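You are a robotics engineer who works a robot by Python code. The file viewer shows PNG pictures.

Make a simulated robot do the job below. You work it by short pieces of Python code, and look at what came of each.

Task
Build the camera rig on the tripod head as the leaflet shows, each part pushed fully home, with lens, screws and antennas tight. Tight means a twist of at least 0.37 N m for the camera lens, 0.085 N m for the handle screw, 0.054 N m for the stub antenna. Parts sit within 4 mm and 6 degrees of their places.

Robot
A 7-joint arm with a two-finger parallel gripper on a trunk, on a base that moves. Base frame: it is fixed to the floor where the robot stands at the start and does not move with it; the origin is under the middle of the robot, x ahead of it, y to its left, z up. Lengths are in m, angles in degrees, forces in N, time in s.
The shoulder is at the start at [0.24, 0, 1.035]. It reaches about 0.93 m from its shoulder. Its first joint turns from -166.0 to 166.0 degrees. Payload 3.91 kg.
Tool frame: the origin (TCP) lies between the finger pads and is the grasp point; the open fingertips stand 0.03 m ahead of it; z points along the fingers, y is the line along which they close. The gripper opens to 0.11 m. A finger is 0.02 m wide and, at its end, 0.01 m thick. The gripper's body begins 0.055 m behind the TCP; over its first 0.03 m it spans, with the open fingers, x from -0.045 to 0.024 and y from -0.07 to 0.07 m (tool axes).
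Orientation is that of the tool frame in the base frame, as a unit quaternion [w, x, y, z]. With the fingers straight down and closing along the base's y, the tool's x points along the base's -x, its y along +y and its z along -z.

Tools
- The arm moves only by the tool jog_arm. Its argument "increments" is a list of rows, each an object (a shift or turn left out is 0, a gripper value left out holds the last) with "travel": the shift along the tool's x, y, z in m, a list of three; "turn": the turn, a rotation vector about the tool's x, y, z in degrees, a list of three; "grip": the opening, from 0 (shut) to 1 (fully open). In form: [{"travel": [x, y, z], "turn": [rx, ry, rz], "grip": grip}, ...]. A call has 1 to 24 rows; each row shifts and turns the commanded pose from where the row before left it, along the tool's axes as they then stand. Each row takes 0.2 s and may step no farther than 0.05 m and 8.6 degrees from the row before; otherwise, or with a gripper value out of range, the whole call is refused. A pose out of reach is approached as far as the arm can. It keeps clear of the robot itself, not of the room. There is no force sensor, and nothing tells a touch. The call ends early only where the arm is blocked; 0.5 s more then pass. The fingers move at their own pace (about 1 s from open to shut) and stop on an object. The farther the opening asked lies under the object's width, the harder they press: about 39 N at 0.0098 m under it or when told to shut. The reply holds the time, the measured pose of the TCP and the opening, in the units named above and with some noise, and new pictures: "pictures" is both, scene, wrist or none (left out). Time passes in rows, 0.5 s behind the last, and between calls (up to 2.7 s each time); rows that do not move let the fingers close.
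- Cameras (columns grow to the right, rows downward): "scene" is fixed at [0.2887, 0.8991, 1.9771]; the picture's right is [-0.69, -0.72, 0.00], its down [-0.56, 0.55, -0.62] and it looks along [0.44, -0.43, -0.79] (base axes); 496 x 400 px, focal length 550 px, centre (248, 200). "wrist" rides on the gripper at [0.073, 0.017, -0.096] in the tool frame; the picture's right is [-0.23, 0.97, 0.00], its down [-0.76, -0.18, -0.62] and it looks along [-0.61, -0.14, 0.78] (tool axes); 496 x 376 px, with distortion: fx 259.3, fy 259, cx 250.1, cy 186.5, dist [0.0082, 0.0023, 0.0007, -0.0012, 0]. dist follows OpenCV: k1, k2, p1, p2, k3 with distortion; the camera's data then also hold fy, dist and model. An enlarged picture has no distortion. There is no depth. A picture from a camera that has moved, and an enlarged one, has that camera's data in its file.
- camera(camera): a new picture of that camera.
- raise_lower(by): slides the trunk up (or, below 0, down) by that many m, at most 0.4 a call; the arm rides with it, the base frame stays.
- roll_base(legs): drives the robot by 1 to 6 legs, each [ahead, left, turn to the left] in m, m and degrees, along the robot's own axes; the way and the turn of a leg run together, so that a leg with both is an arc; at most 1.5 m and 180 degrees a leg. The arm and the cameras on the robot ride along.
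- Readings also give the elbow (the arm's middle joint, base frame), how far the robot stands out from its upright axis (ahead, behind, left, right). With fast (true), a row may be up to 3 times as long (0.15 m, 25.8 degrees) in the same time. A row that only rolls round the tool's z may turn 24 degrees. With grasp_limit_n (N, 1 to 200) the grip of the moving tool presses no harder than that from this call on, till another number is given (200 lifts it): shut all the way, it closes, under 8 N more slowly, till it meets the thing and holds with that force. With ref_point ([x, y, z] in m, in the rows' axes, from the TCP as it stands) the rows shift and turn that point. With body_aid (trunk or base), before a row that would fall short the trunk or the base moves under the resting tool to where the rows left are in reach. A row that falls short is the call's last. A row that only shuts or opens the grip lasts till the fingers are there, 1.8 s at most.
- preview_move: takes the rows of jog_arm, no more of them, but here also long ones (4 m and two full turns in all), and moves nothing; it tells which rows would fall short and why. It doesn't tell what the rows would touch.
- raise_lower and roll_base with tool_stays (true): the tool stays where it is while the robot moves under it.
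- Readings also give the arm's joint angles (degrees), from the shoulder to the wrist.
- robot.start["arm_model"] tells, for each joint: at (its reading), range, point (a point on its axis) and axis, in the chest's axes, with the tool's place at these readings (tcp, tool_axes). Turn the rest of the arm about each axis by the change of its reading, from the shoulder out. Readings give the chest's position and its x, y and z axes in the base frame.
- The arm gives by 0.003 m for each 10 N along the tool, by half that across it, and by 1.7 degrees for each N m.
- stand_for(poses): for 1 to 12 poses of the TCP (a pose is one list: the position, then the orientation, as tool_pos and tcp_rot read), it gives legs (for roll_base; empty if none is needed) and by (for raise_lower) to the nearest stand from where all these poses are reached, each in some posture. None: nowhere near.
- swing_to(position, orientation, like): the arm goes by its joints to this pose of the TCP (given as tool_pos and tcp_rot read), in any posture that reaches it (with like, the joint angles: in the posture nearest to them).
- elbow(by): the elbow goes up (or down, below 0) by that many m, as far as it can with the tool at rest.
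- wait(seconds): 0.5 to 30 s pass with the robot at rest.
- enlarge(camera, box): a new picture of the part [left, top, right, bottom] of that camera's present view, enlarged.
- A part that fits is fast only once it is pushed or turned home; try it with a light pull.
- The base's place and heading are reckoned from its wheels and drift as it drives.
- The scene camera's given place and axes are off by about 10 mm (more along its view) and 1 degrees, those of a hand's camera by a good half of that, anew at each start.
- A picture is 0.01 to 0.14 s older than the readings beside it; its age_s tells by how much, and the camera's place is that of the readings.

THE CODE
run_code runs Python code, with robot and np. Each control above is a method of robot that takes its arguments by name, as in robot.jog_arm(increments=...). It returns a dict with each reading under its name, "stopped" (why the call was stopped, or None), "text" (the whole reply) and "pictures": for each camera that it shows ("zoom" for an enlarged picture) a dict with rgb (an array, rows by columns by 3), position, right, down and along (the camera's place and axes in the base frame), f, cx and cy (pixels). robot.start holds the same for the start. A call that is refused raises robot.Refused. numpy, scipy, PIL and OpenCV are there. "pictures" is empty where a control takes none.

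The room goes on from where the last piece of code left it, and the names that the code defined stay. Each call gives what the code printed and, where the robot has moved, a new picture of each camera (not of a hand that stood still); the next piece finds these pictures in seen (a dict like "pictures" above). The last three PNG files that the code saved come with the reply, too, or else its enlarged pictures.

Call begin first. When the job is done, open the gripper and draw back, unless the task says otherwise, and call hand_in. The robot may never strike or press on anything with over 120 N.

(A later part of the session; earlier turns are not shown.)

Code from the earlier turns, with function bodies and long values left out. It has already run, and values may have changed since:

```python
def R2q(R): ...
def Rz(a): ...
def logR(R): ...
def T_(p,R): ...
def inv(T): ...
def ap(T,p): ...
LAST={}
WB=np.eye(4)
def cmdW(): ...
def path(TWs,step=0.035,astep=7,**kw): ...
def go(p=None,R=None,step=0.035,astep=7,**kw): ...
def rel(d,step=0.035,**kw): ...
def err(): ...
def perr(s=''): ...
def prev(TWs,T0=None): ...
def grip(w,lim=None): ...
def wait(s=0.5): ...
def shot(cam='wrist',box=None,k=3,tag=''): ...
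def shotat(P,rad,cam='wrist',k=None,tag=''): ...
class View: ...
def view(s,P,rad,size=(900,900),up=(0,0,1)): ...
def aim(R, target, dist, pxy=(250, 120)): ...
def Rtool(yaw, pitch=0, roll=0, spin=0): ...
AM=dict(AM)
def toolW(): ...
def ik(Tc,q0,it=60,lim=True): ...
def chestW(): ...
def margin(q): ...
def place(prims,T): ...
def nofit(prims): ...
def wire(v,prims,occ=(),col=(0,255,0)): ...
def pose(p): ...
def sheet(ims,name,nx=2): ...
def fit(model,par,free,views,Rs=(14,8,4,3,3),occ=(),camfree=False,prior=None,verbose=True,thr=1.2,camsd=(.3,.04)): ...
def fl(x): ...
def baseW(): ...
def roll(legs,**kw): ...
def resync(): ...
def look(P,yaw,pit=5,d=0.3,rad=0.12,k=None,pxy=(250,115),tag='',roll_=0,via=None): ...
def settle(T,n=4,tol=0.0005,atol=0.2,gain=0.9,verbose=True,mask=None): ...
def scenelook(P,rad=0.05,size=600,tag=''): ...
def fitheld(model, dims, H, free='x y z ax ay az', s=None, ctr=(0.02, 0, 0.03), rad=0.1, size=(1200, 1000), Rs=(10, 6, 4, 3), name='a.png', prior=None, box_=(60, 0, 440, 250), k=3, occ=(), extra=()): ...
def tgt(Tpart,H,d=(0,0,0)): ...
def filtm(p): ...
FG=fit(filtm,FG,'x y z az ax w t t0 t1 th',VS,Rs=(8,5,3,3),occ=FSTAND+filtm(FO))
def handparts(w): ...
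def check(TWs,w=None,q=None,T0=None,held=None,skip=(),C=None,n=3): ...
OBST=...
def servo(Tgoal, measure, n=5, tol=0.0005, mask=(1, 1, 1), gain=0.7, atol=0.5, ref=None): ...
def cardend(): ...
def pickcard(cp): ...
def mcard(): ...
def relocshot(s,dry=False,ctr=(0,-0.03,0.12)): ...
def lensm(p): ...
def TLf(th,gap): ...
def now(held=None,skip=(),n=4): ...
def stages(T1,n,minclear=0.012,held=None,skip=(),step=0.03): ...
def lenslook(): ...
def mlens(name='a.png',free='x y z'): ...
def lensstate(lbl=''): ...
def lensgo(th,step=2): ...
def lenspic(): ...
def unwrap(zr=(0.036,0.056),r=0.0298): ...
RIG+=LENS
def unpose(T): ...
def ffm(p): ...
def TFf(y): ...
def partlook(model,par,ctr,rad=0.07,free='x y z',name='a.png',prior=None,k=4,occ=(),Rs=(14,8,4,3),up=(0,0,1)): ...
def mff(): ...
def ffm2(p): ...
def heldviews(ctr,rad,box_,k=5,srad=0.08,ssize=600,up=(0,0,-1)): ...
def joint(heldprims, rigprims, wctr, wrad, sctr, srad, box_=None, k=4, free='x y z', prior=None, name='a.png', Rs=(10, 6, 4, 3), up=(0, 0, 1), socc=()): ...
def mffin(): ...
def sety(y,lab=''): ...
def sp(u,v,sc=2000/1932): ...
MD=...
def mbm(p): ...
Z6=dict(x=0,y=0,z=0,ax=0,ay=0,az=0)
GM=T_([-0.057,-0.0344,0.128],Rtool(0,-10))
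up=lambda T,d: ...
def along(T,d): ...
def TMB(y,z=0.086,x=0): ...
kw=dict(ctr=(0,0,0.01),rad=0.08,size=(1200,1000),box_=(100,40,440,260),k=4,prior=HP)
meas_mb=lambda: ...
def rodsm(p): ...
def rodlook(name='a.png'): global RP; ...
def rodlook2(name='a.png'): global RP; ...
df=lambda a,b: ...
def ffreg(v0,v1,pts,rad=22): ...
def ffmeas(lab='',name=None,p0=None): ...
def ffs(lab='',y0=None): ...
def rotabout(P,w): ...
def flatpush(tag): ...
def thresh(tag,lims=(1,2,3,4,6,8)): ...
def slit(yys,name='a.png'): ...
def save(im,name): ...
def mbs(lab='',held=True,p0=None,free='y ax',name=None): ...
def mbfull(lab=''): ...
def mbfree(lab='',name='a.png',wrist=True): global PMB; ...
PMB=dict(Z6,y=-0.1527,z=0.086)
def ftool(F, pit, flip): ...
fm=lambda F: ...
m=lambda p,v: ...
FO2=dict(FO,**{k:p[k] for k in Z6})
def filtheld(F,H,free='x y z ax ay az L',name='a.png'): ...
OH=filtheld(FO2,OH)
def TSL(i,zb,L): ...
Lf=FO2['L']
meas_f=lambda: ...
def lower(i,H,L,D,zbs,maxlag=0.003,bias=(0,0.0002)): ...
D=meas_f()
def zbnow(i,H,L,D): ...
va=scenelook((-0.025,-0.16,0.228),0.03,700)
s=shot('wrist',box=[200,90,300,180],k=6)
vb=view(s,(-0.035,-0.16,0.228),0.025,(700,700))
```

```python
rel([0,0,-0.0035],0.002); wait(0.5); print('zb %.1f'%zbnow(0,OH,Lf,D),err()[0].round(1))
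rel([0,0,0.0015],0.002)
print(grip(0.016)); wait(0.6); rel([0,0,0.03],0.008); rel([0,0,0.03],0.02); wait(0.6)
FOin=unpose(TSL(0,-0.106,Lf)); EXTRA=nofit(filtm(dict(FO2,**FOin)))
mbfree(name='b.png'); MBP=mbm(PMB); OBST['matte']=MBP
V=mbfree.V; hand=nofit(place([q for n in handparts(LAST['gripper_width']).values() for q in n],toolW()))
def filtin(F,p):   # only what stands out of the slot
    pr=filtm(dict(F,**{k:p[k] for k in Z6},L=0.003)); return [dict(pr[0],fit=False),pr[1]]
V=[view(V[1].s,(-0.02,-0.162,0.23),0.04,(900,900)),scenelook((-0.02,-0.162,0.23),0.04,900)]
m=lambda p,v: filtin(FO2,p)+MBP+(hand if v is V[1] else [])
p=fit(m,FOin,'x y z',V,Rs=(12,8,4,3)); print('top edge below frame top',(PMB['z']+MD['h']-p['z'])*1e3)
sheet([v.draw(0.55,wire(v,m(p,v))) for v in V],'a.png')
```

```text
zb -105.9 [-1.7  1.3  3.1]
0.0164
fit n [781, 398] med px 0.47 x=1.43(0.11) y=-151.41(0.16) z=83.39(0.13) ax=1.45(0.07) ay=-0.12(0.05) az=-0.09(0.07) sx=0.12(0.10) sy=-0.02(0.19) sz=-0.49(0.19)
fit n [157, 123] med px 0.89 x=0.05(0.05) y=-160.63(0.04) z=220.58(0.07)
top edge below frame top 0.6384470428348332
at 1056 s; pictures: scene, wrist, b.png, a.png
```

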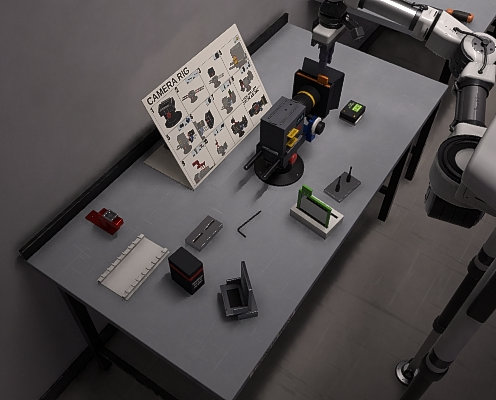

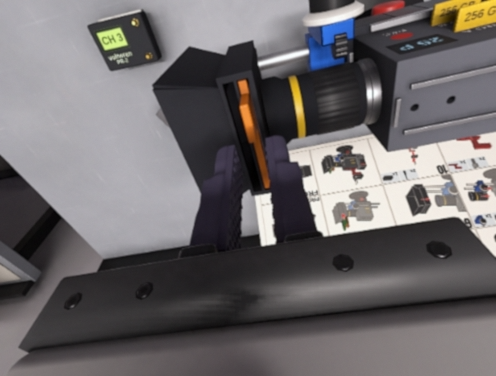

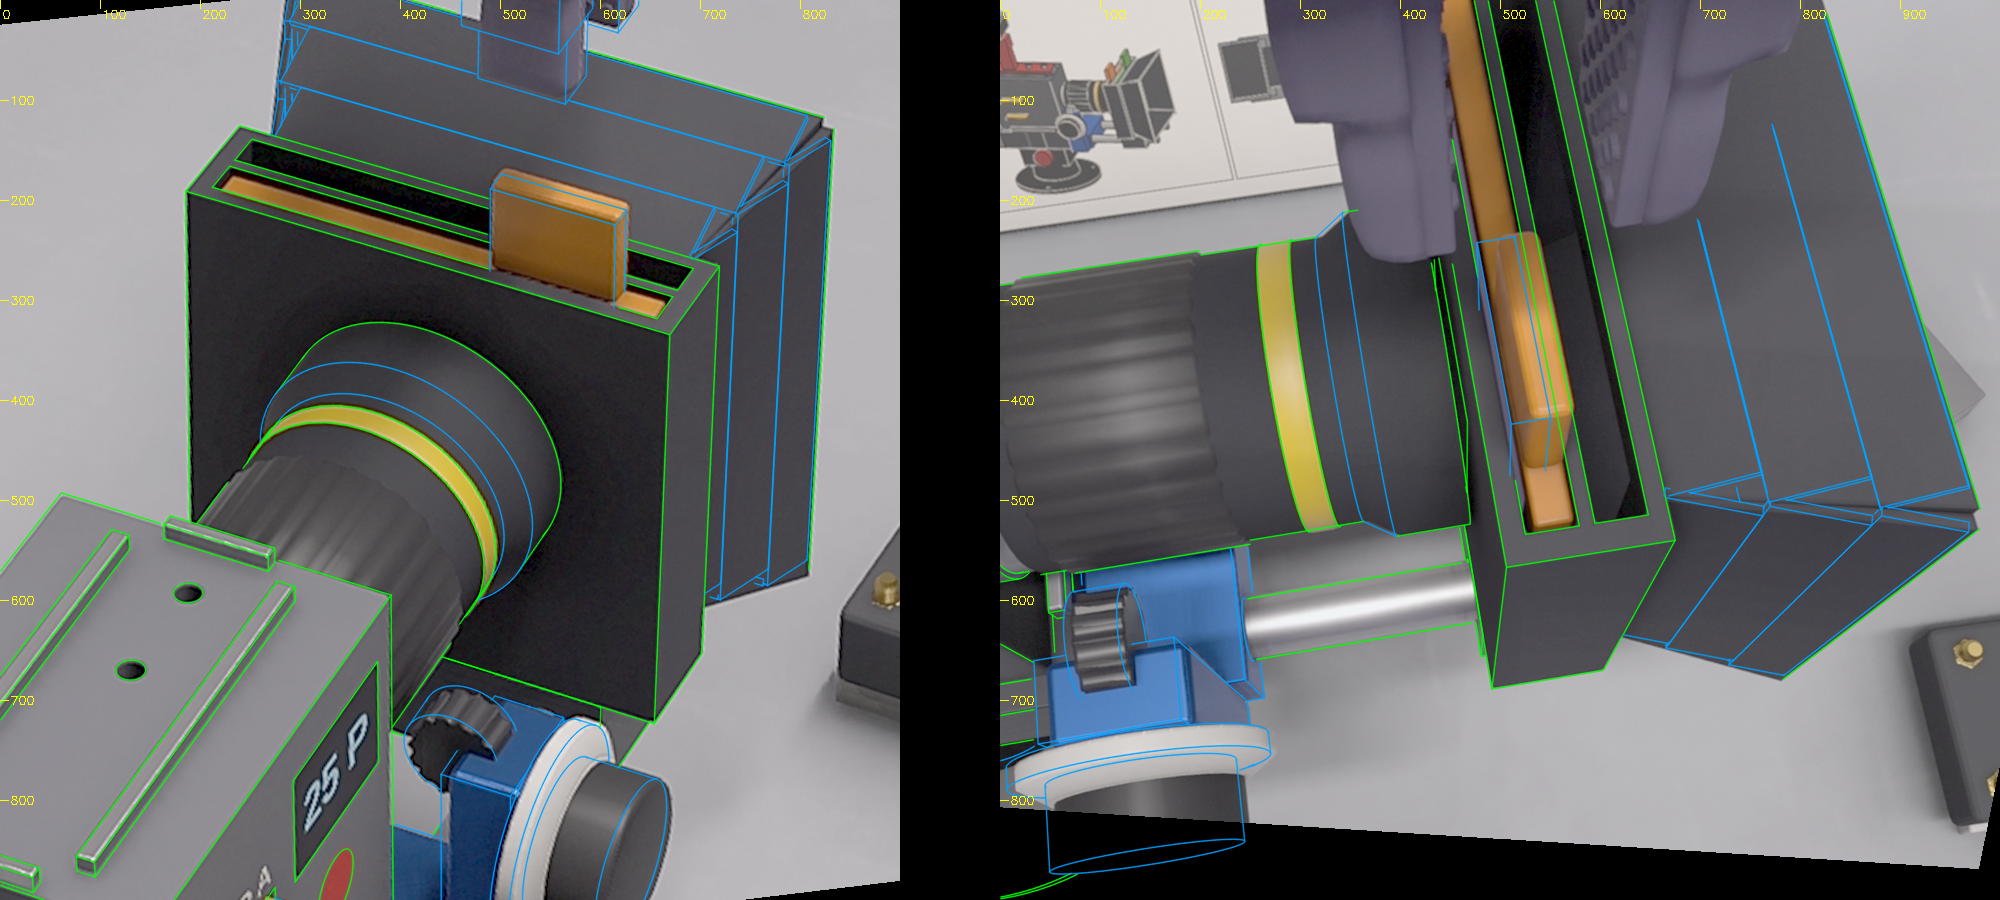

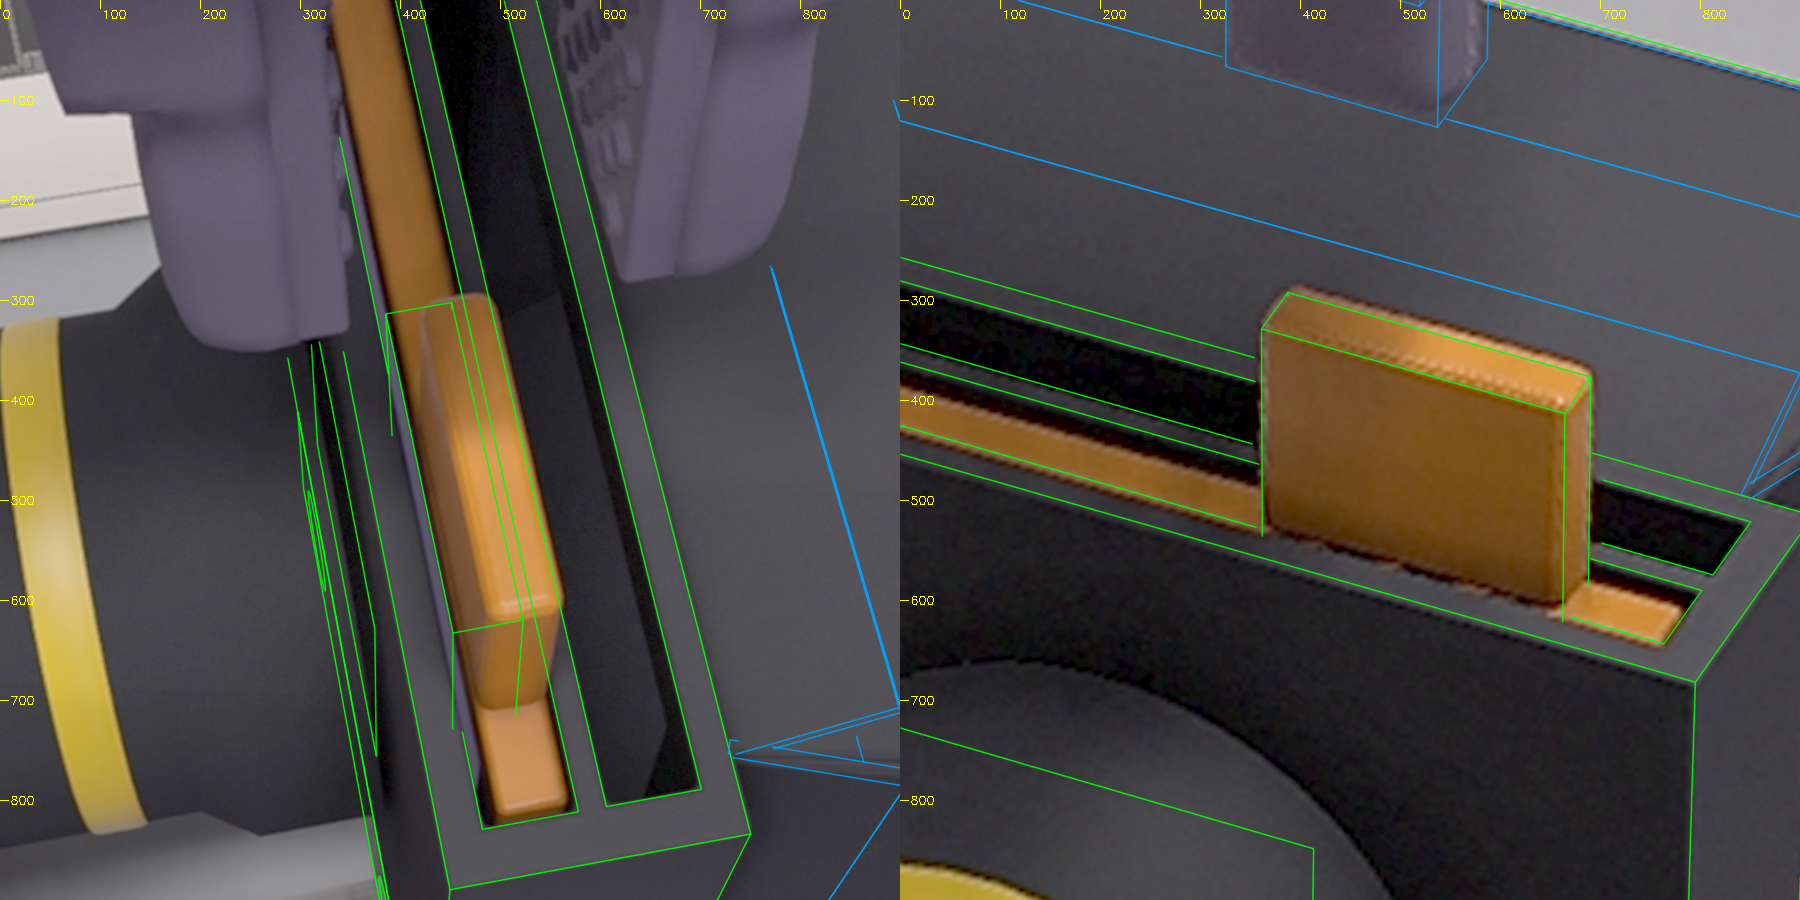

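```python
def fin(i,F): return filtm(dict(F,**unpose(pose(PMB)@T_([0,-(MD['s1'],MD['s2'])[i],MD['h']-0.0008],Rz(180 if i==0 else 0)))))
EXTRA=nofit(fin(0,FO2)); OBST['matte']=MBP+EXTRA; ffs('FF')
Tg=pose(PMB)@GM; grip(0.086)
seq=[along(Tg,-0.075),Tg]; print(prev(seq)); check(seq,0.086,n=4)
path(seq[:1],0.02,4); path([Tg],0.012); wait(0.5)
H=fitheld(lambda p:mbm(p),{},inv(toolW())@pose(PMB),'x y z',name=None,occ=EXTRA,**kw); Tg2=toolW()@H@GM
settle(Tg2,3,0.0006,0.25)
print(grip(0.074),grip(0.065)); print(grip(0.057)); wait(0.6); perr()
MH=fitheld(lambda p:mbm(p),{},inv(toolW())@Tg2@inv(GM),'x y z ax ay az',occ=EXTRA,**kw); p=mbfull('held')
```

```text
FF FF y -78.89 ay -0.51 | tool y -160.9 lag 0.5 w 0.0164
every row is in reach
  -> [-0.043 -0.191  0.284] [74, 100, -88, 74, 101, -105, 0] margin 10 | fingers-matte 17; fingers-lens 58; body-matte 91; arm-matte 130
  -> [-0.056 -0.189  0.21 ] [77, 95, -91, 79, 97, -99, 2] margin 11 | fingers-matte 8; body-matte 17; fingers-lens 19; fingers-ff 43
fit n [101] med px 0.34 x=-0.51(0.10) y=0.50(0.06) z=-0.14(0.20)
settled 3 [-0.12  0.75 -0.65] [-0.06 -0.05 -0.07]
0.0745 0.0691
0.0689
 pos [-0.0563 -0.1892  0.2109] err mm [-1.6 -0.1 -0.1] deg [-0.12 -0.05 -0.37] w 0.0689 J [77, 97, -93, 80, 99, -98, 2]
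fit n [96] med px 0.31 x=-0.06(0.19) y=-0.27(0.29) z=-0.03(0.43) ax=0.08(0.10) ay=-0.09(0.08) az=0.40(0.25)
held holes [   1.33 -152.07   -2.71] [   1.33 -151.76   -2.56] ang [ 1.37 -0.14  0.29] tool-y -151.2 z -2.8 | err [-1.6 -0.1 -0.1] [-0.12 -0.05 -0.37]
at 1067 s; pictures: scene, wrist, a.png
```

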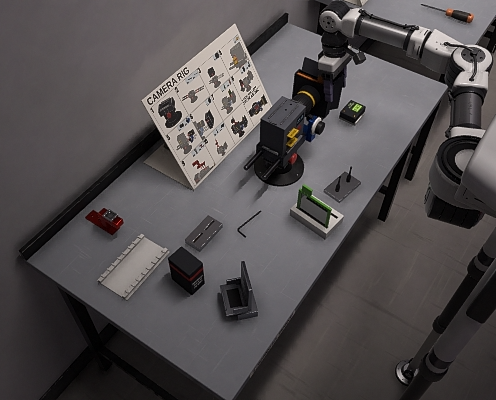

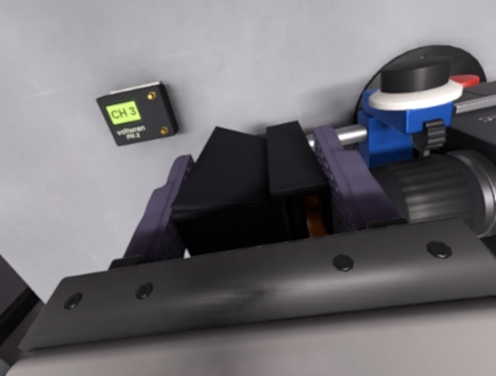

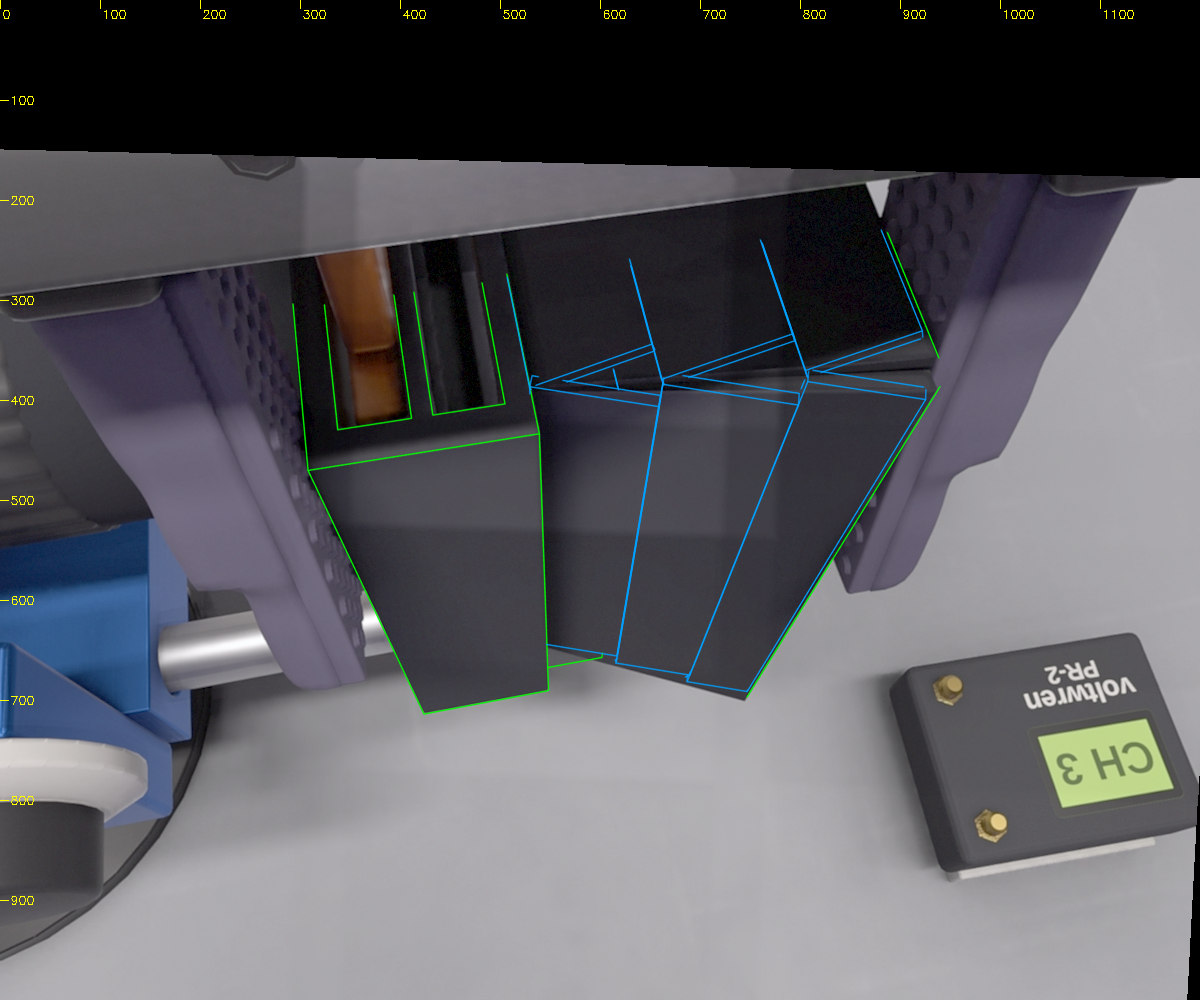

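```python
for i in range(7):
    p=mbfull.p if False else p
    rotabout((0,-0.04,0.099),[-0.3,0,0]); rel([-0.0002,0,0],0.002); wait(0.5); p=mbfull('s%d'%i); ffs('      ')
    zc=ap(pose(p),[0,0,0.013])[2]
    if zc>0.0990: break
```

```text
s0 holes [   1.33 -152.05   -2.71] [   1.33 -151.75   -2.56] ang [ 1.38 -0.14  0.29] tool-y -151.2 z -2.8 | err [-1.4 -0.7 -0.9] [ 0.18 -0.05 -0.37]
       FF y -78.95 ay -0.50 | tool y -189.2 lag 0.7 w 0.0689
s1 holes [   1.31 -151.78   -2.28] [   1.31 -151.51   -2.28] ang [ 0.63 -0.01  0.26] tool-y -151.0 z -2.5 | err [-1.   0.7 -0.7] [-0.31  0.09 -0.38]
       FF y -78.87 ay -0.41 | tool y -187.2 lag -0.7 w 0.0689
s2 holes [   0.77 -152.08   -2.21] [   0.77 -151.89   -2.34] ang [0.46 0.13 0.18] tool-y -151.7 z -2.3 | err [-1.5 -0.3 -1.1] [-0.14  0.14 -0.48]
       FF y -78.93 ay -0.68 | tool y -187.5 lag 0.3 w 0.0689
s3 holes [   0.84 -152.87   -2.31] [   0.84 -152.76   -2.52] ang [-0.07  0.2   0.11] tool-y -153.0 z -2.0 | err [-0.6 -1.  -1.2] [-0.32  0.28 -0.53]
       FF y -78.83 ay -0.56 | tool y -187.7 lag 1.0 w 0.0689
s4 holes [   0.26 -152.86   -1.72] [   0.26 -152.93   -2.03] ang [-0.25  0.29 -0.07] tool-y -152.8 z -1.7 | err [-1.  -0.7 -1.5] [-0.25  0.28 -0.73]
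       FF y -78.50 ay -0.52 | tool y -186.8 lag 0.7 w 0.0689
s5 holes [  -0.08 -153.27   -1.09] [  -0.08 -153.18   -1.56] ang [-0.57  0.45  0.09] tool-y -153.1 z -1.2 | err [-0.9 -1.2 -1.4] [-0.2   0.51 -0.61]
       FF y -78.28 ay -0.55 | tool y -186.7 lag 1.2 w 0.0689
s6 holes [  -0.04 -153.76    0.11] [  -0.04 -153.61   -0.11] ang [-1.    0.21  0.14] tool-y -153.4 z -0.1 | err [-1.2 -1.3 -1. ] [-0.25  0.28 -0.56]
       FF y -77.98 ay -0.50 | tool y -186.2 lag 1.3 w 0.0689
at 1076 s; pictures: scene, wrist, 3759_zoom.png, 3760_zoom.png, 3761_zoom.png
```

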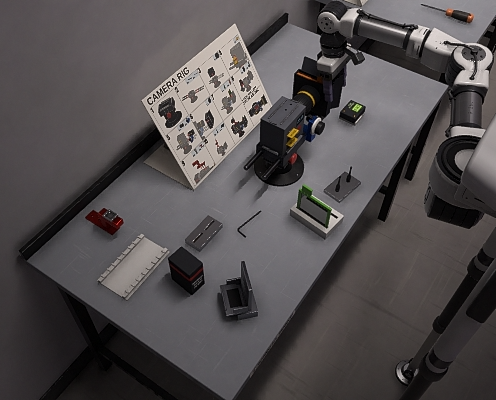

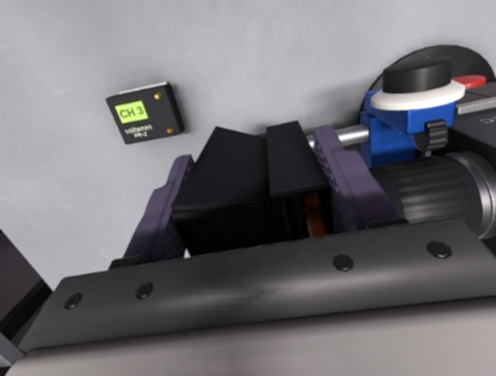

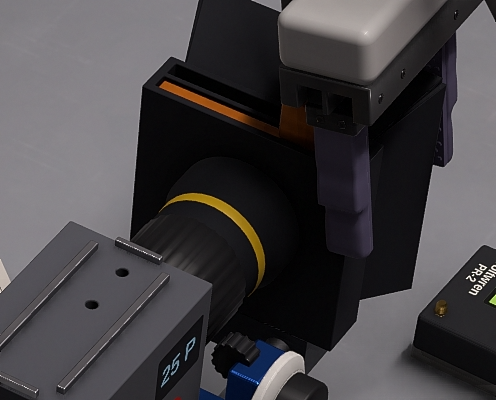

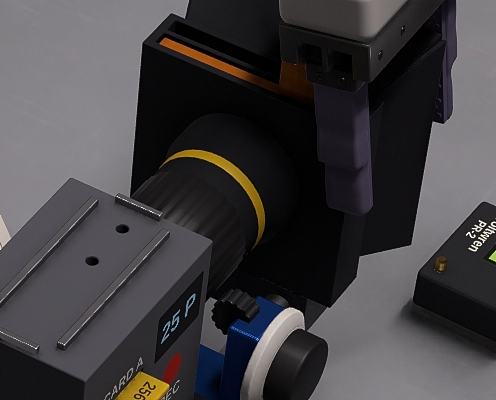

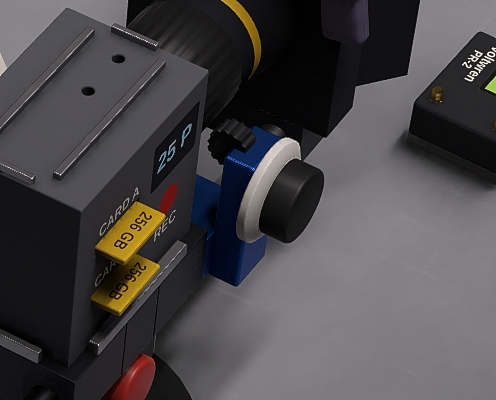

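```python
for i in range(3):
    rotabout((0,-0.1525,0.205),[0.35,0,0.1]); wait(0.5); p=mbfull('s%d'%i); ffs('      ')
rotabout(toolW()[:3,3],[0.4,0,0.4]); rel([0,0.0008,0],0.002); wait(0.5); p=mbfull('press'); ffs('      ')
rotabout(toolW()[:3,3],[-0.4,0,-0.4]); rel([0,-0.0015,0],0.002); wait(0.5); p=mbfull('ease'); ffs('      ')
print(grip(0.086)); wait(0.8)
p=mbfull('open'); ffs('      ')
```

```text
s0 holes [  -0.74 -152.77    0.57] [  -0.74 -152.56    0.02] ang [-0.52  0.53  0.2 ] tool-y -152.3 z 0.3 | err [-0.9 -1.2 -0.4] [-0.12  0.57 -0.63]
       FF y -77.86 ay -0.55 | tool y -186.2 lag 1.2 w 0.0689
s1 holes [  -0.72 -152.72    0.58] [  -0.73 -152.53    0.02] ang [-0.5   0.53  0.19] tool-y -152.3 z 0.3 | err [-1.  -1.  -0.2] [-0.47  0.57 -0.73]
       FF y -77.85 ay -0.51 | tool y -186.2 lag 1.0 w 0.0689
s2 holes [  -0.01 -152.52   -0.04] [  -0.01 -152.3    -0.19] ang [-0.19  0.15  0.21] tool-y -151.9 z -0.2 | err [-1.  -1.1 -1. ] [-0.59  0.25 -0.75]
       FF y -78.11 ay -0.55 | tool y -186.4 lag 1.1 w 0.0689
press holes [  -0.08 -152.94   -0.15] [  -0.08 -152.65   -0.54] ang [-0.19  0.37  0.28] tool-y -152.4 z -0.6 | err [-1.4 -2.4 -1.2] [-0.98  0.47 -1.09]
       FF y -78.06 ay -0.52 | tool y -187.0 lag 2.4 w 0.0689
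ease holes [   0.23 -152.89   -0.26] [   0.23 -152.72   -0.59] ang [-0.28  0.32  0.16] tool-y -152.5 z -0.6 | err [-1.2 -0.9 -1.2] [-0.6   0.41 -0.79]
       FF y -78.15 ay -0.53 | tool y -186.9 lag 0.9 w 0.0689
0.0857
open holes [  -1.04 -150.51    1.42] [  -1.05 -150.12    1.58] ang [ 0.31 -0.15  0.37] tool-y -149.0 z 1.2 | err [ 0.5  1.4 -0.2] [-0.28 -0.07 -0.23]
       FF y -78.99 ay -0.94 | tool y -184.7 lag -1.4 w 0.0857
at 1083 s; pictures: scene, wrist, 3798_zoom.png, 3799_zoom.png, 3800_zoom.png
```

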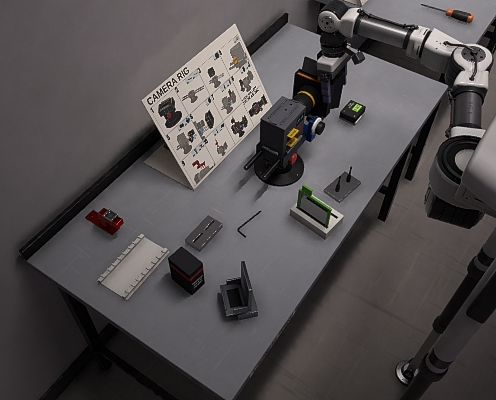

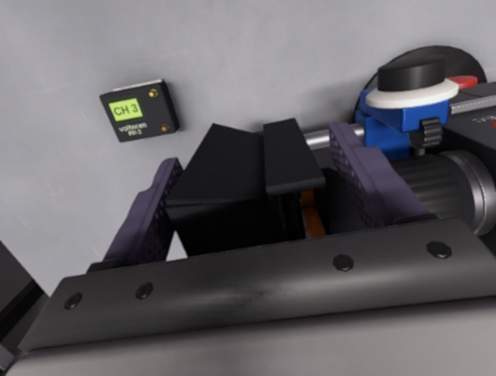

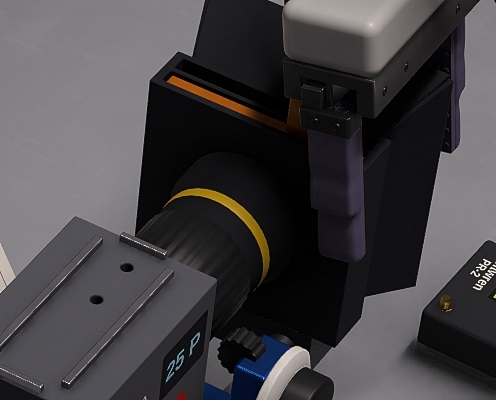

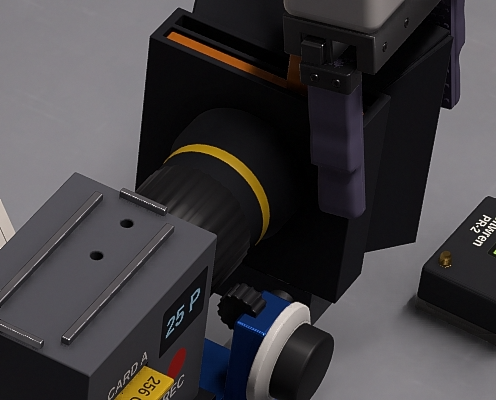

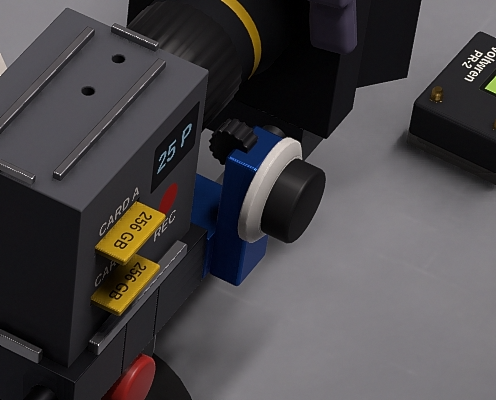

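```python
path([along(cmdW(),-0.075)],0.012); wait(0.5)
PMB.update(x=-0.001,y=-0.1514,z=0.0834,ax=1.4); EXTRA=nofit(fin(0,FO2)); mbfree(); MBP=mbm(PMB); EXTRA=nofit(fin(0,FO2)); OBST['matte']=MBP+EXTRA
print({k:v for k,v in LAST.items() if k not in ('text','pictures')})
def Bpose(T): T=inv(WB)@T; return [float(a) for a in T[:3,3]]+R2q(T[:3,:3])
Rf=Rtool(90,72,0,180)
Ts=[T_(np.array([x,y,0.09])-Rf[:,2]*0.03,Rf) for x,y in ((-0.03,-0.24),(0.03,-0.24),(0,-0.195))]+[pose(FG)@ftool(FG,0,False)]
print(robot.stand_for(poses=[Bpose(T) for T in Ts])['text'])
```

```text
fit n [797, 242] med px 0.49 x=-0.38(0.11) y=-152.47(0.22) z=86.06(0.14) ax=-0.01(0.09) ay=-0.02(0.05) az=0.03(0.07) sx=0.11(0.10) sy=-0.01(0.19) sz=-0.43(0.19)
{'stopped': None, 't': 1085.4, 'tool_pos': [0.9999, -0.1401, 1.0407], 'tcp_rot': [-0.086, -0.104, 0.991, -0.006], 'gripper_width': 0.0857, 'joint angles': [74.8, 101.8, -89.0, 75.6, 101.6, -103.8, 0.9], 'elbow': [0.6767, -0.1799, 1.211], 'trunk travel left (down, up)': [-0.65, 0.032], 'robot x, y, heading': [0.2529, 0.0712, 11.6], 'stands out': [0.769, 0.34, 0.34, 0.418], 'chest position': [0.3902, 0.0991, 1.1377], 'chest axes': [[0.9797, 0.2002, 0.0], [-0.2002, 0.9797, 0.0], [0.0, 0.0, 1.0]], 'given': array([[ 0.016 ,  0.8756,  0.4828,  0.9432],
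       [ 0.9993,  0.0029, -0.0383, -0.1351],
       [-0.035 ,  0.483 , -0.8749,  1.1469],
       [ 0.    ,  0.    ,  0.    ,  1.    ]])}
legs: [[0.15, -0.3, 0.0]]
by: 0.0
at 1085 s; pictures: scene, wrist, a.png
```

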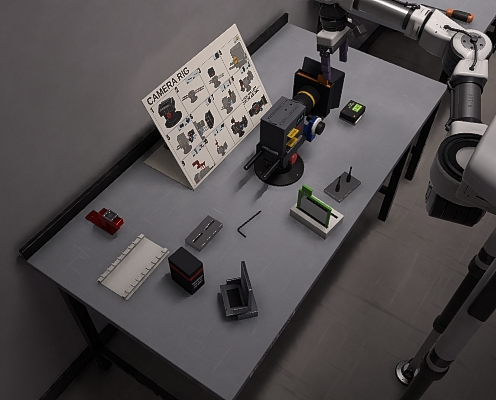

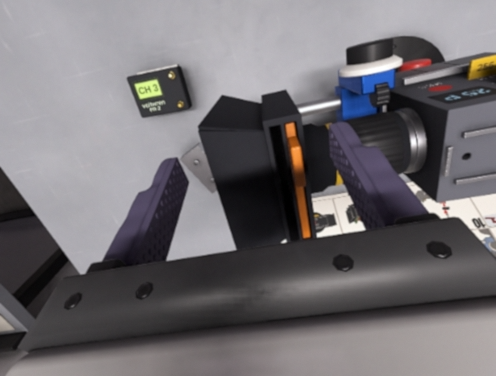

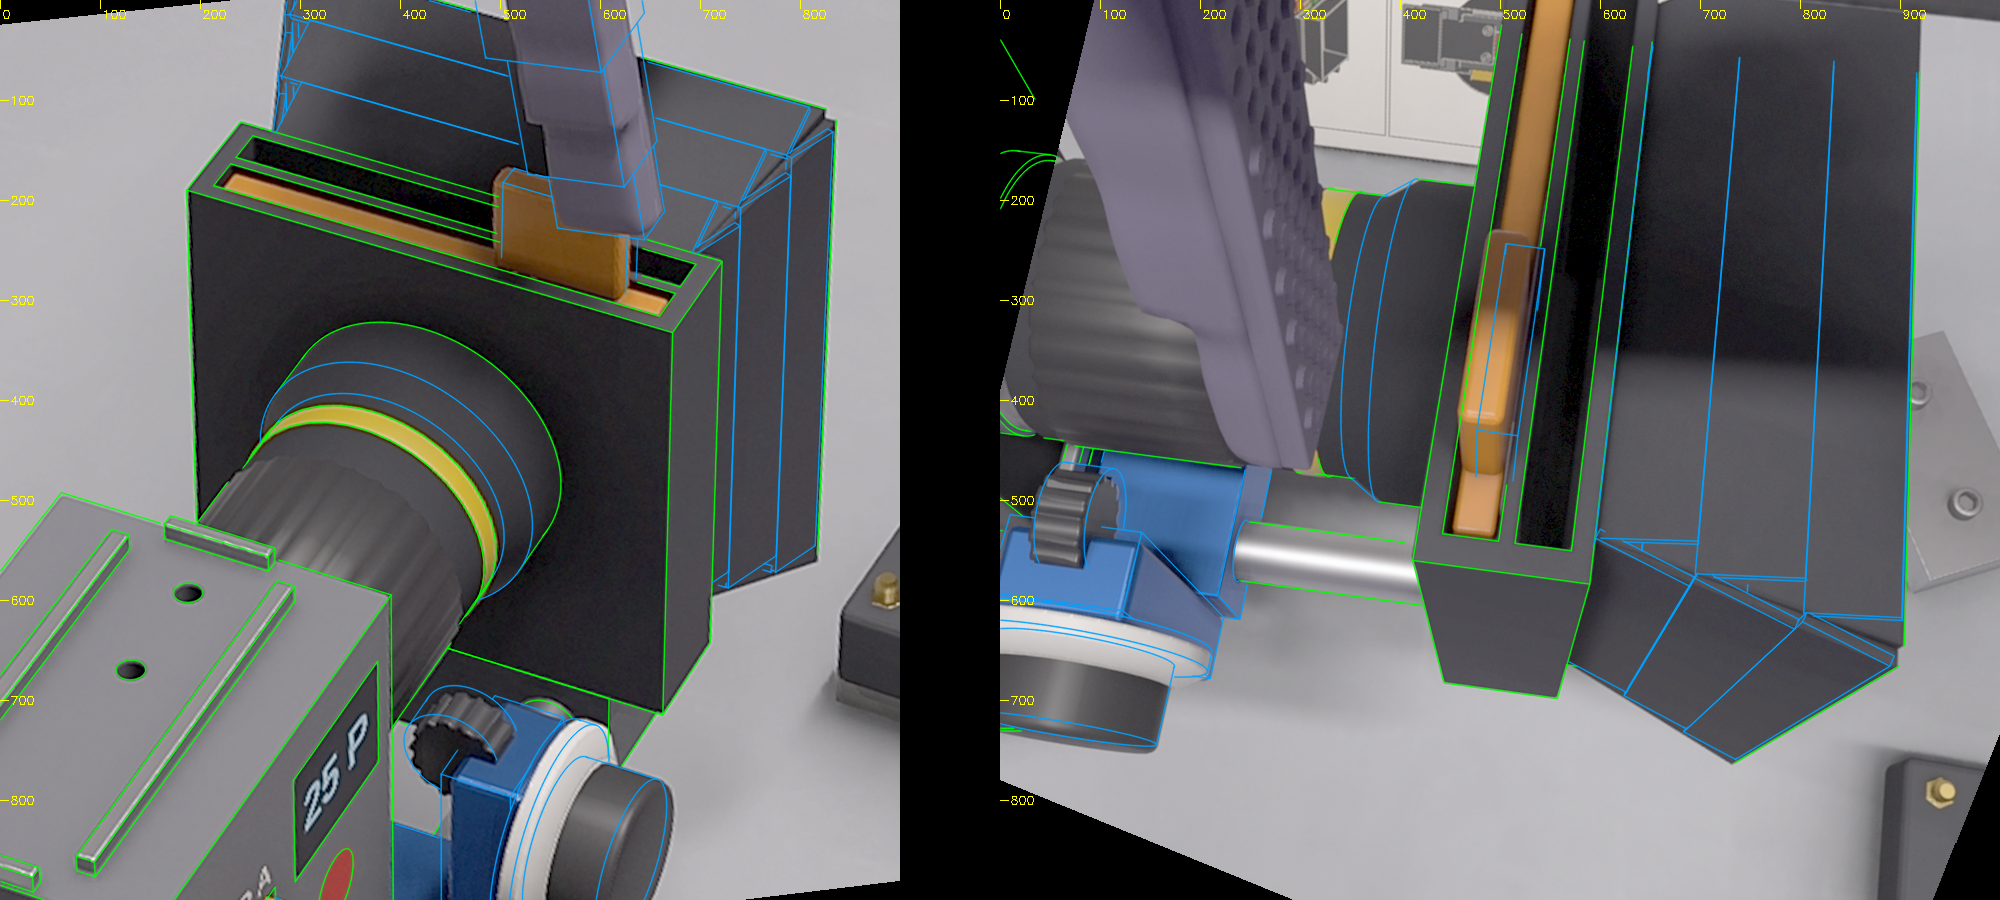

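```python
s=shot('scene',k=2); vfull=View(s,np.eye(3),1100,(992,800)); save(vfull.draw(0.6),'a.png')
for uv in ((940,122),(880,50),(984,40),(895,165),(636,10)): print(uv,vfull.onz(*uv,0).round(3))
B0=baseW(); C0=chestW()
def chestat(x,y,dz=0): return T_([x-B0[0,3],y-B0[1,3],dz],np.eye(3))@C0
def tryik(T,C,seeds):
    out=[]
    for q0_ in seeds:
        q,e=ik(inv(C)@T,np.array(q0_,float),lim=False)
        if e<1e-3: out.append((round(margin(q)),q.round().astype(int).tolist()))
    return sorted(out,reverse=True)[:2]
seeds=[[75,100,-90,75,100,-100,0],[60,100,-90,70,170,-90,60],[60,100,-90,70,10,-90,-100],[60,100,-100,70,0,90,0],[60,100,-100,70,0,90,120]]
print(AM['range'])
for bx,by in ((-0.733,0.17),(-0.72,0.0),(-0.70,-0.10),(-0.70,-0.2)):
    for yaw in (60,90):
        Rf=Rtool(yaw,72,0,180)
        print(bx,by,yaw,[tryik(T_(np.array([x,y,0.09])-Rf[:,2]*0.03,Rf),chestat(bx,by),seeds) for x,y in ((-0.03,-0.24),(0.03,-0.24))])
```

```text
(940, 122) [-0.291 -0.82   0.   ]
(880, 50) [-0.119 -0.967  0.   ]
(984, 40) [-0.272 -1.115  0.   ]
(895, 165) [-0.269 -0.661  0.   ]
(636, 10) [ 0.33  -0.817  0.   ]
[[-164.0, 164.0], [-66.0, 124.0], [-147.0, 147.0], [2.0, 147.0], [-164.0, 164.0], [-115.0, 115.0], [-172.0, 172.0]]
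-0.733 0.17 60 [[], []]
-0.733 0.17 90 [[], []]
-0.72 0.0 60 [[(46, [96, 67, -97, 81, -38, 69, -95]), (28, [90, 85, -119, 81, -6, 62, -114])], [(45, [85, 67, -94, 70, -36, 70, -96]), (29, [80, 83, -118, 70, -4, 64, -113])]]
-0.72 0.0 90 [[(16, [68, 82, -120, 49, -12, 99, -123]), (11, [72, 70, -92, 49, 142, -104, 69])], [(0, [48, 74, -110, 11, 164, -115, 57]), (0, [47, 74, -118, 11, -8, 115, -124])]]
-0.7 -0.1 60 [[(42, [102, 66, -105, 101, -43, 55, -88]), (30, [103, 63, -103, 101, 134, -57, 94])], [(46, [92, 66, -101, 92, -41, 55, -88]), (29, [92, 63, -98, 92, 135, -57, 94])]]
-0.7 -0.1 90 [[(27, [82, 67, -96, 77, -40, 88, -101]), (26, [75, 86, -121, 77, -11, 79, -119])], [(28, [66, 84, -119, 63, -9, 84, -118]), (25, [70, 68, -93, 63, -37, 90, -103])]]
-0.7 -0.2 60 [[(34, [101, 63, -110, 113, 127, -43, 102]), (34, [100, 67, -111, 113, -48, 40, -82])], [(41, [90, 66, -106, 104, -45, 40, -82]), (35, [91, 62, -104, 104, 129, -43, 102])]]
-0.7 -0.2 90 [[(41, [82, 65, -100, 92, -42, 74, -94]), (26, [74, 87, -121, 92, -10, 64, -117])], [(39, [71, 66, -96, 79, -39, 76, -96]), (27, [65, 85, -120, 79, -8, 68, -116])]]
at 1085 s; pictures: a.png
```

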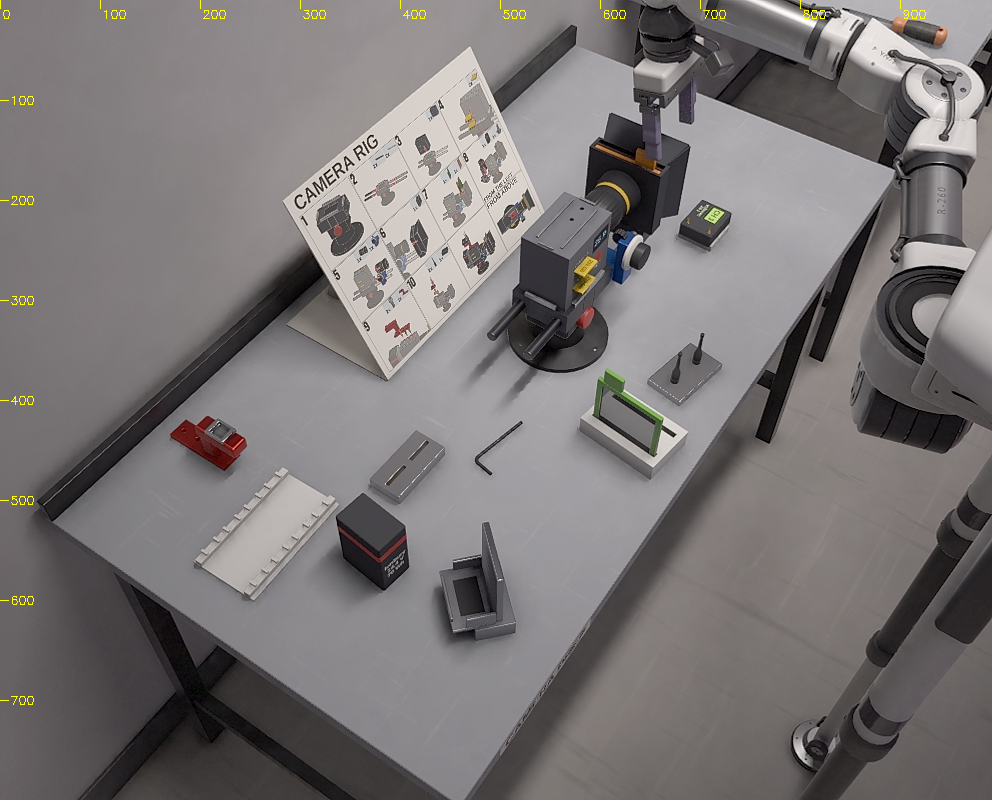

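```python
go([-0.10,-0.16,0.33],Rtool(0,5)); now()
roll([[0.02,-0.30,0]]); resync(); perr()
s=look((0.0,-0.03,0.13),0,15,0.38,0.2,k=3.5,tag='loc')
_RIG0=RIG
relocshot(s)
print(baseW()[:2,3])
```

```text
now J [92, 102, -79, 99, 103, -94, 9] fingers-matte 73; arm-matte 186; arm-body 233; arm-lens 238
base [-0.7078 -0.1307] -0.2
 pos [-0.0805 -0.4592  0.3316] err mm [ 0.  -0.3  0. ] deg [-0.01 -0.03  0.01] w 0.0857 J [92, 100, -76, 99, 101, -97, 9]
look pos [-0.1286 -0.0122  0.3556] err mm [-1.   1.2  1.4] deg [ 0.15 -0.   -0.02] w 0.0857 J [50, 108, -67, 132, 104, -93, 86]
leaflet 240 [ 1.24 -5.78 -0.38  0.   -0.   -0.19]
fit n [1376] med px 0.87 x=1.13(0.03) y=-5.76(0.03) az=-0.39(0.03)
[-0.7083 -0.1289]
at 1095 s; pictures: scene, wrist, loc.png
```

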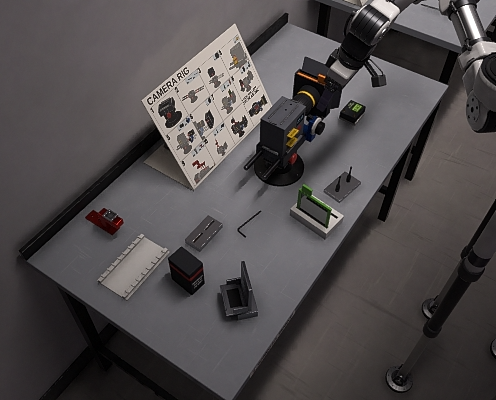

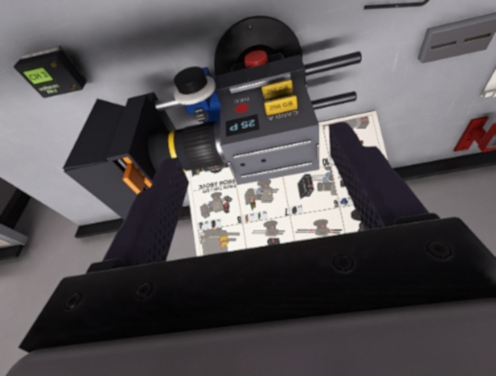

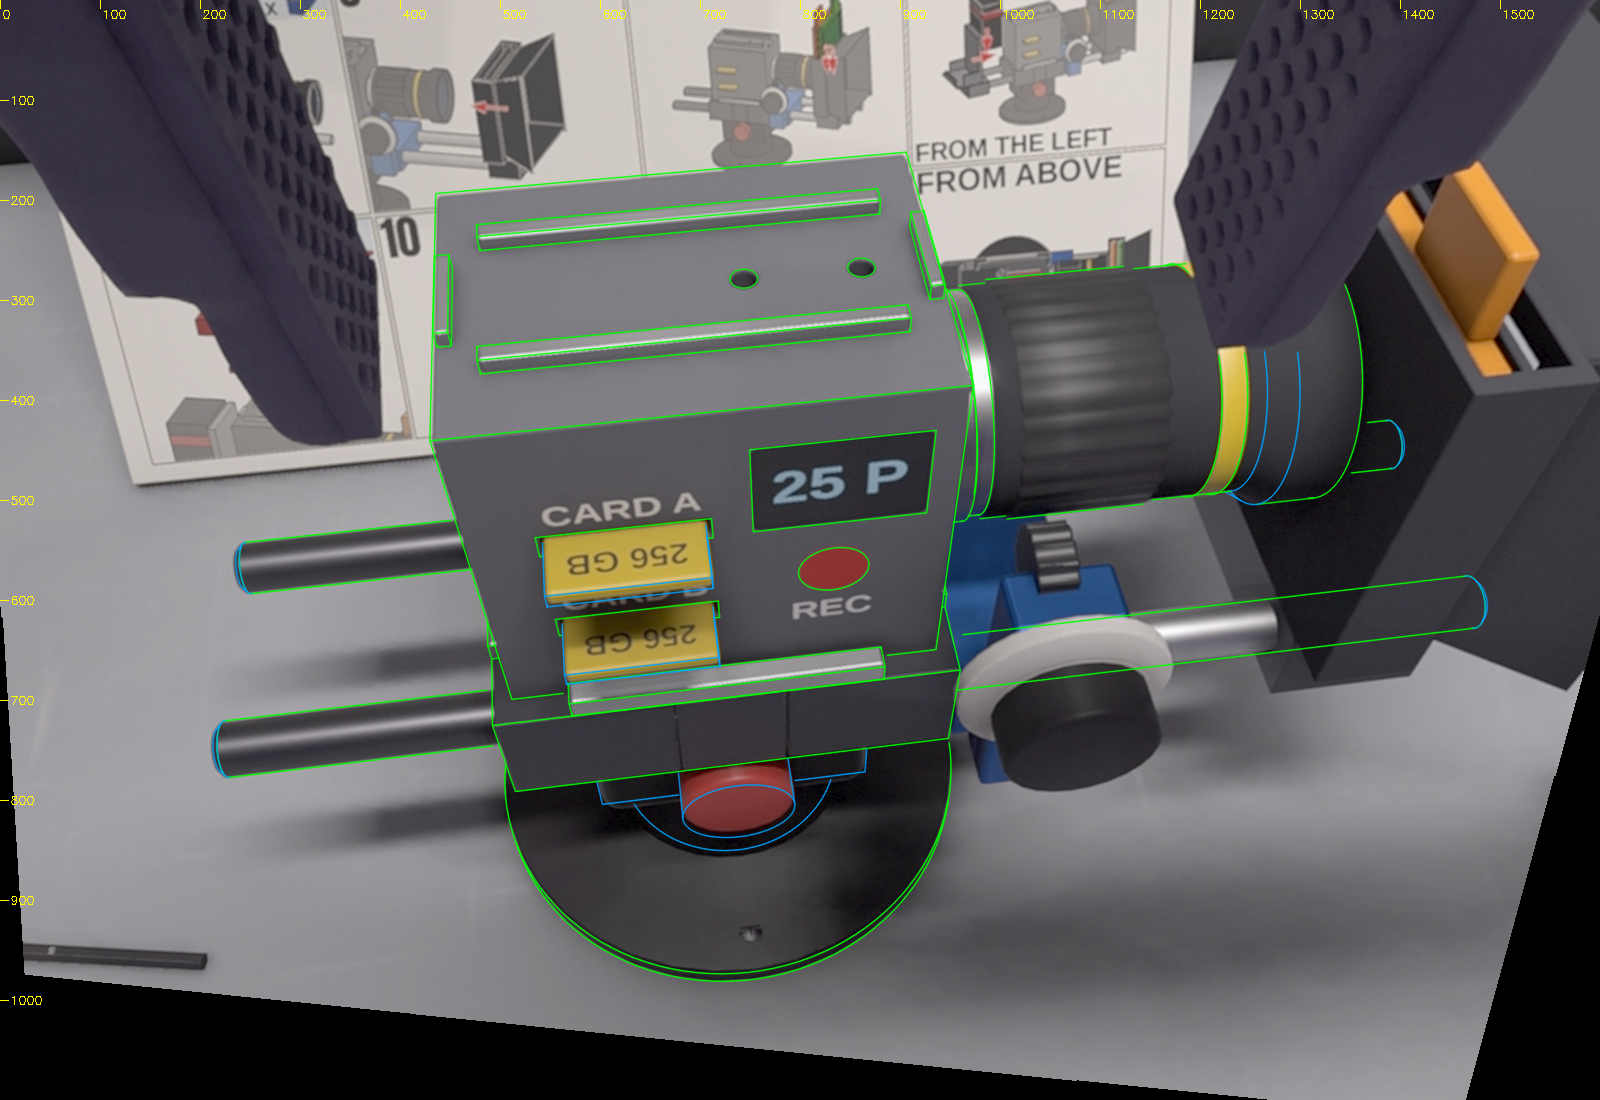

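```python
grip(0.11)
RC0=np.array([-0.07,-0.30,0.02]); SC0=np.array([0.05,-0.275,0.02])
RS=[]; SS=[]
path([T_([-0.13,-0.28,0.33],Rtool(0,5))])
for yaw,pit,P in ((0,10,(-0.02,-0.29,0.02)),(80,15,(-0.02,-0.29,0.02))):
    T=aim(Rtool(yaw,pit),np.array(P),0.27,(250,100)); print(prev([T])[:100]); w=check([T],0.11)
    if w>0.015:
        path([T],0.035,7); wait(0.8); RS.append(shotat(RC0,0.055,k=6)); SS.append(shotat(SC0,0.045,k=6))
RV=[view(s,RC0,0.06,(1000,900)) for s in RS]; SV=[view(s,SC0,0.045,(1000,900)) for s in SS]
sheet([v.draw(0.6) for v in RV+SV],'a.png')
```

```text
every row is in reach
  -> [-0.057 -0.286  0.169] [84, 87, -90, 122, 81, -84, 38] margin 19 | fingers-matte -1; body-matte -0; fingers-rods 37
every row is in reach
  -> [-0.033 -0.339  0.165] [83, 78, -83, 102, 93, -91, -60] margin 18 | fingers-matte 51; body-matte 80; fingers-receiver 89
at 1102 s; pictures: scene, wrist, a.png
```

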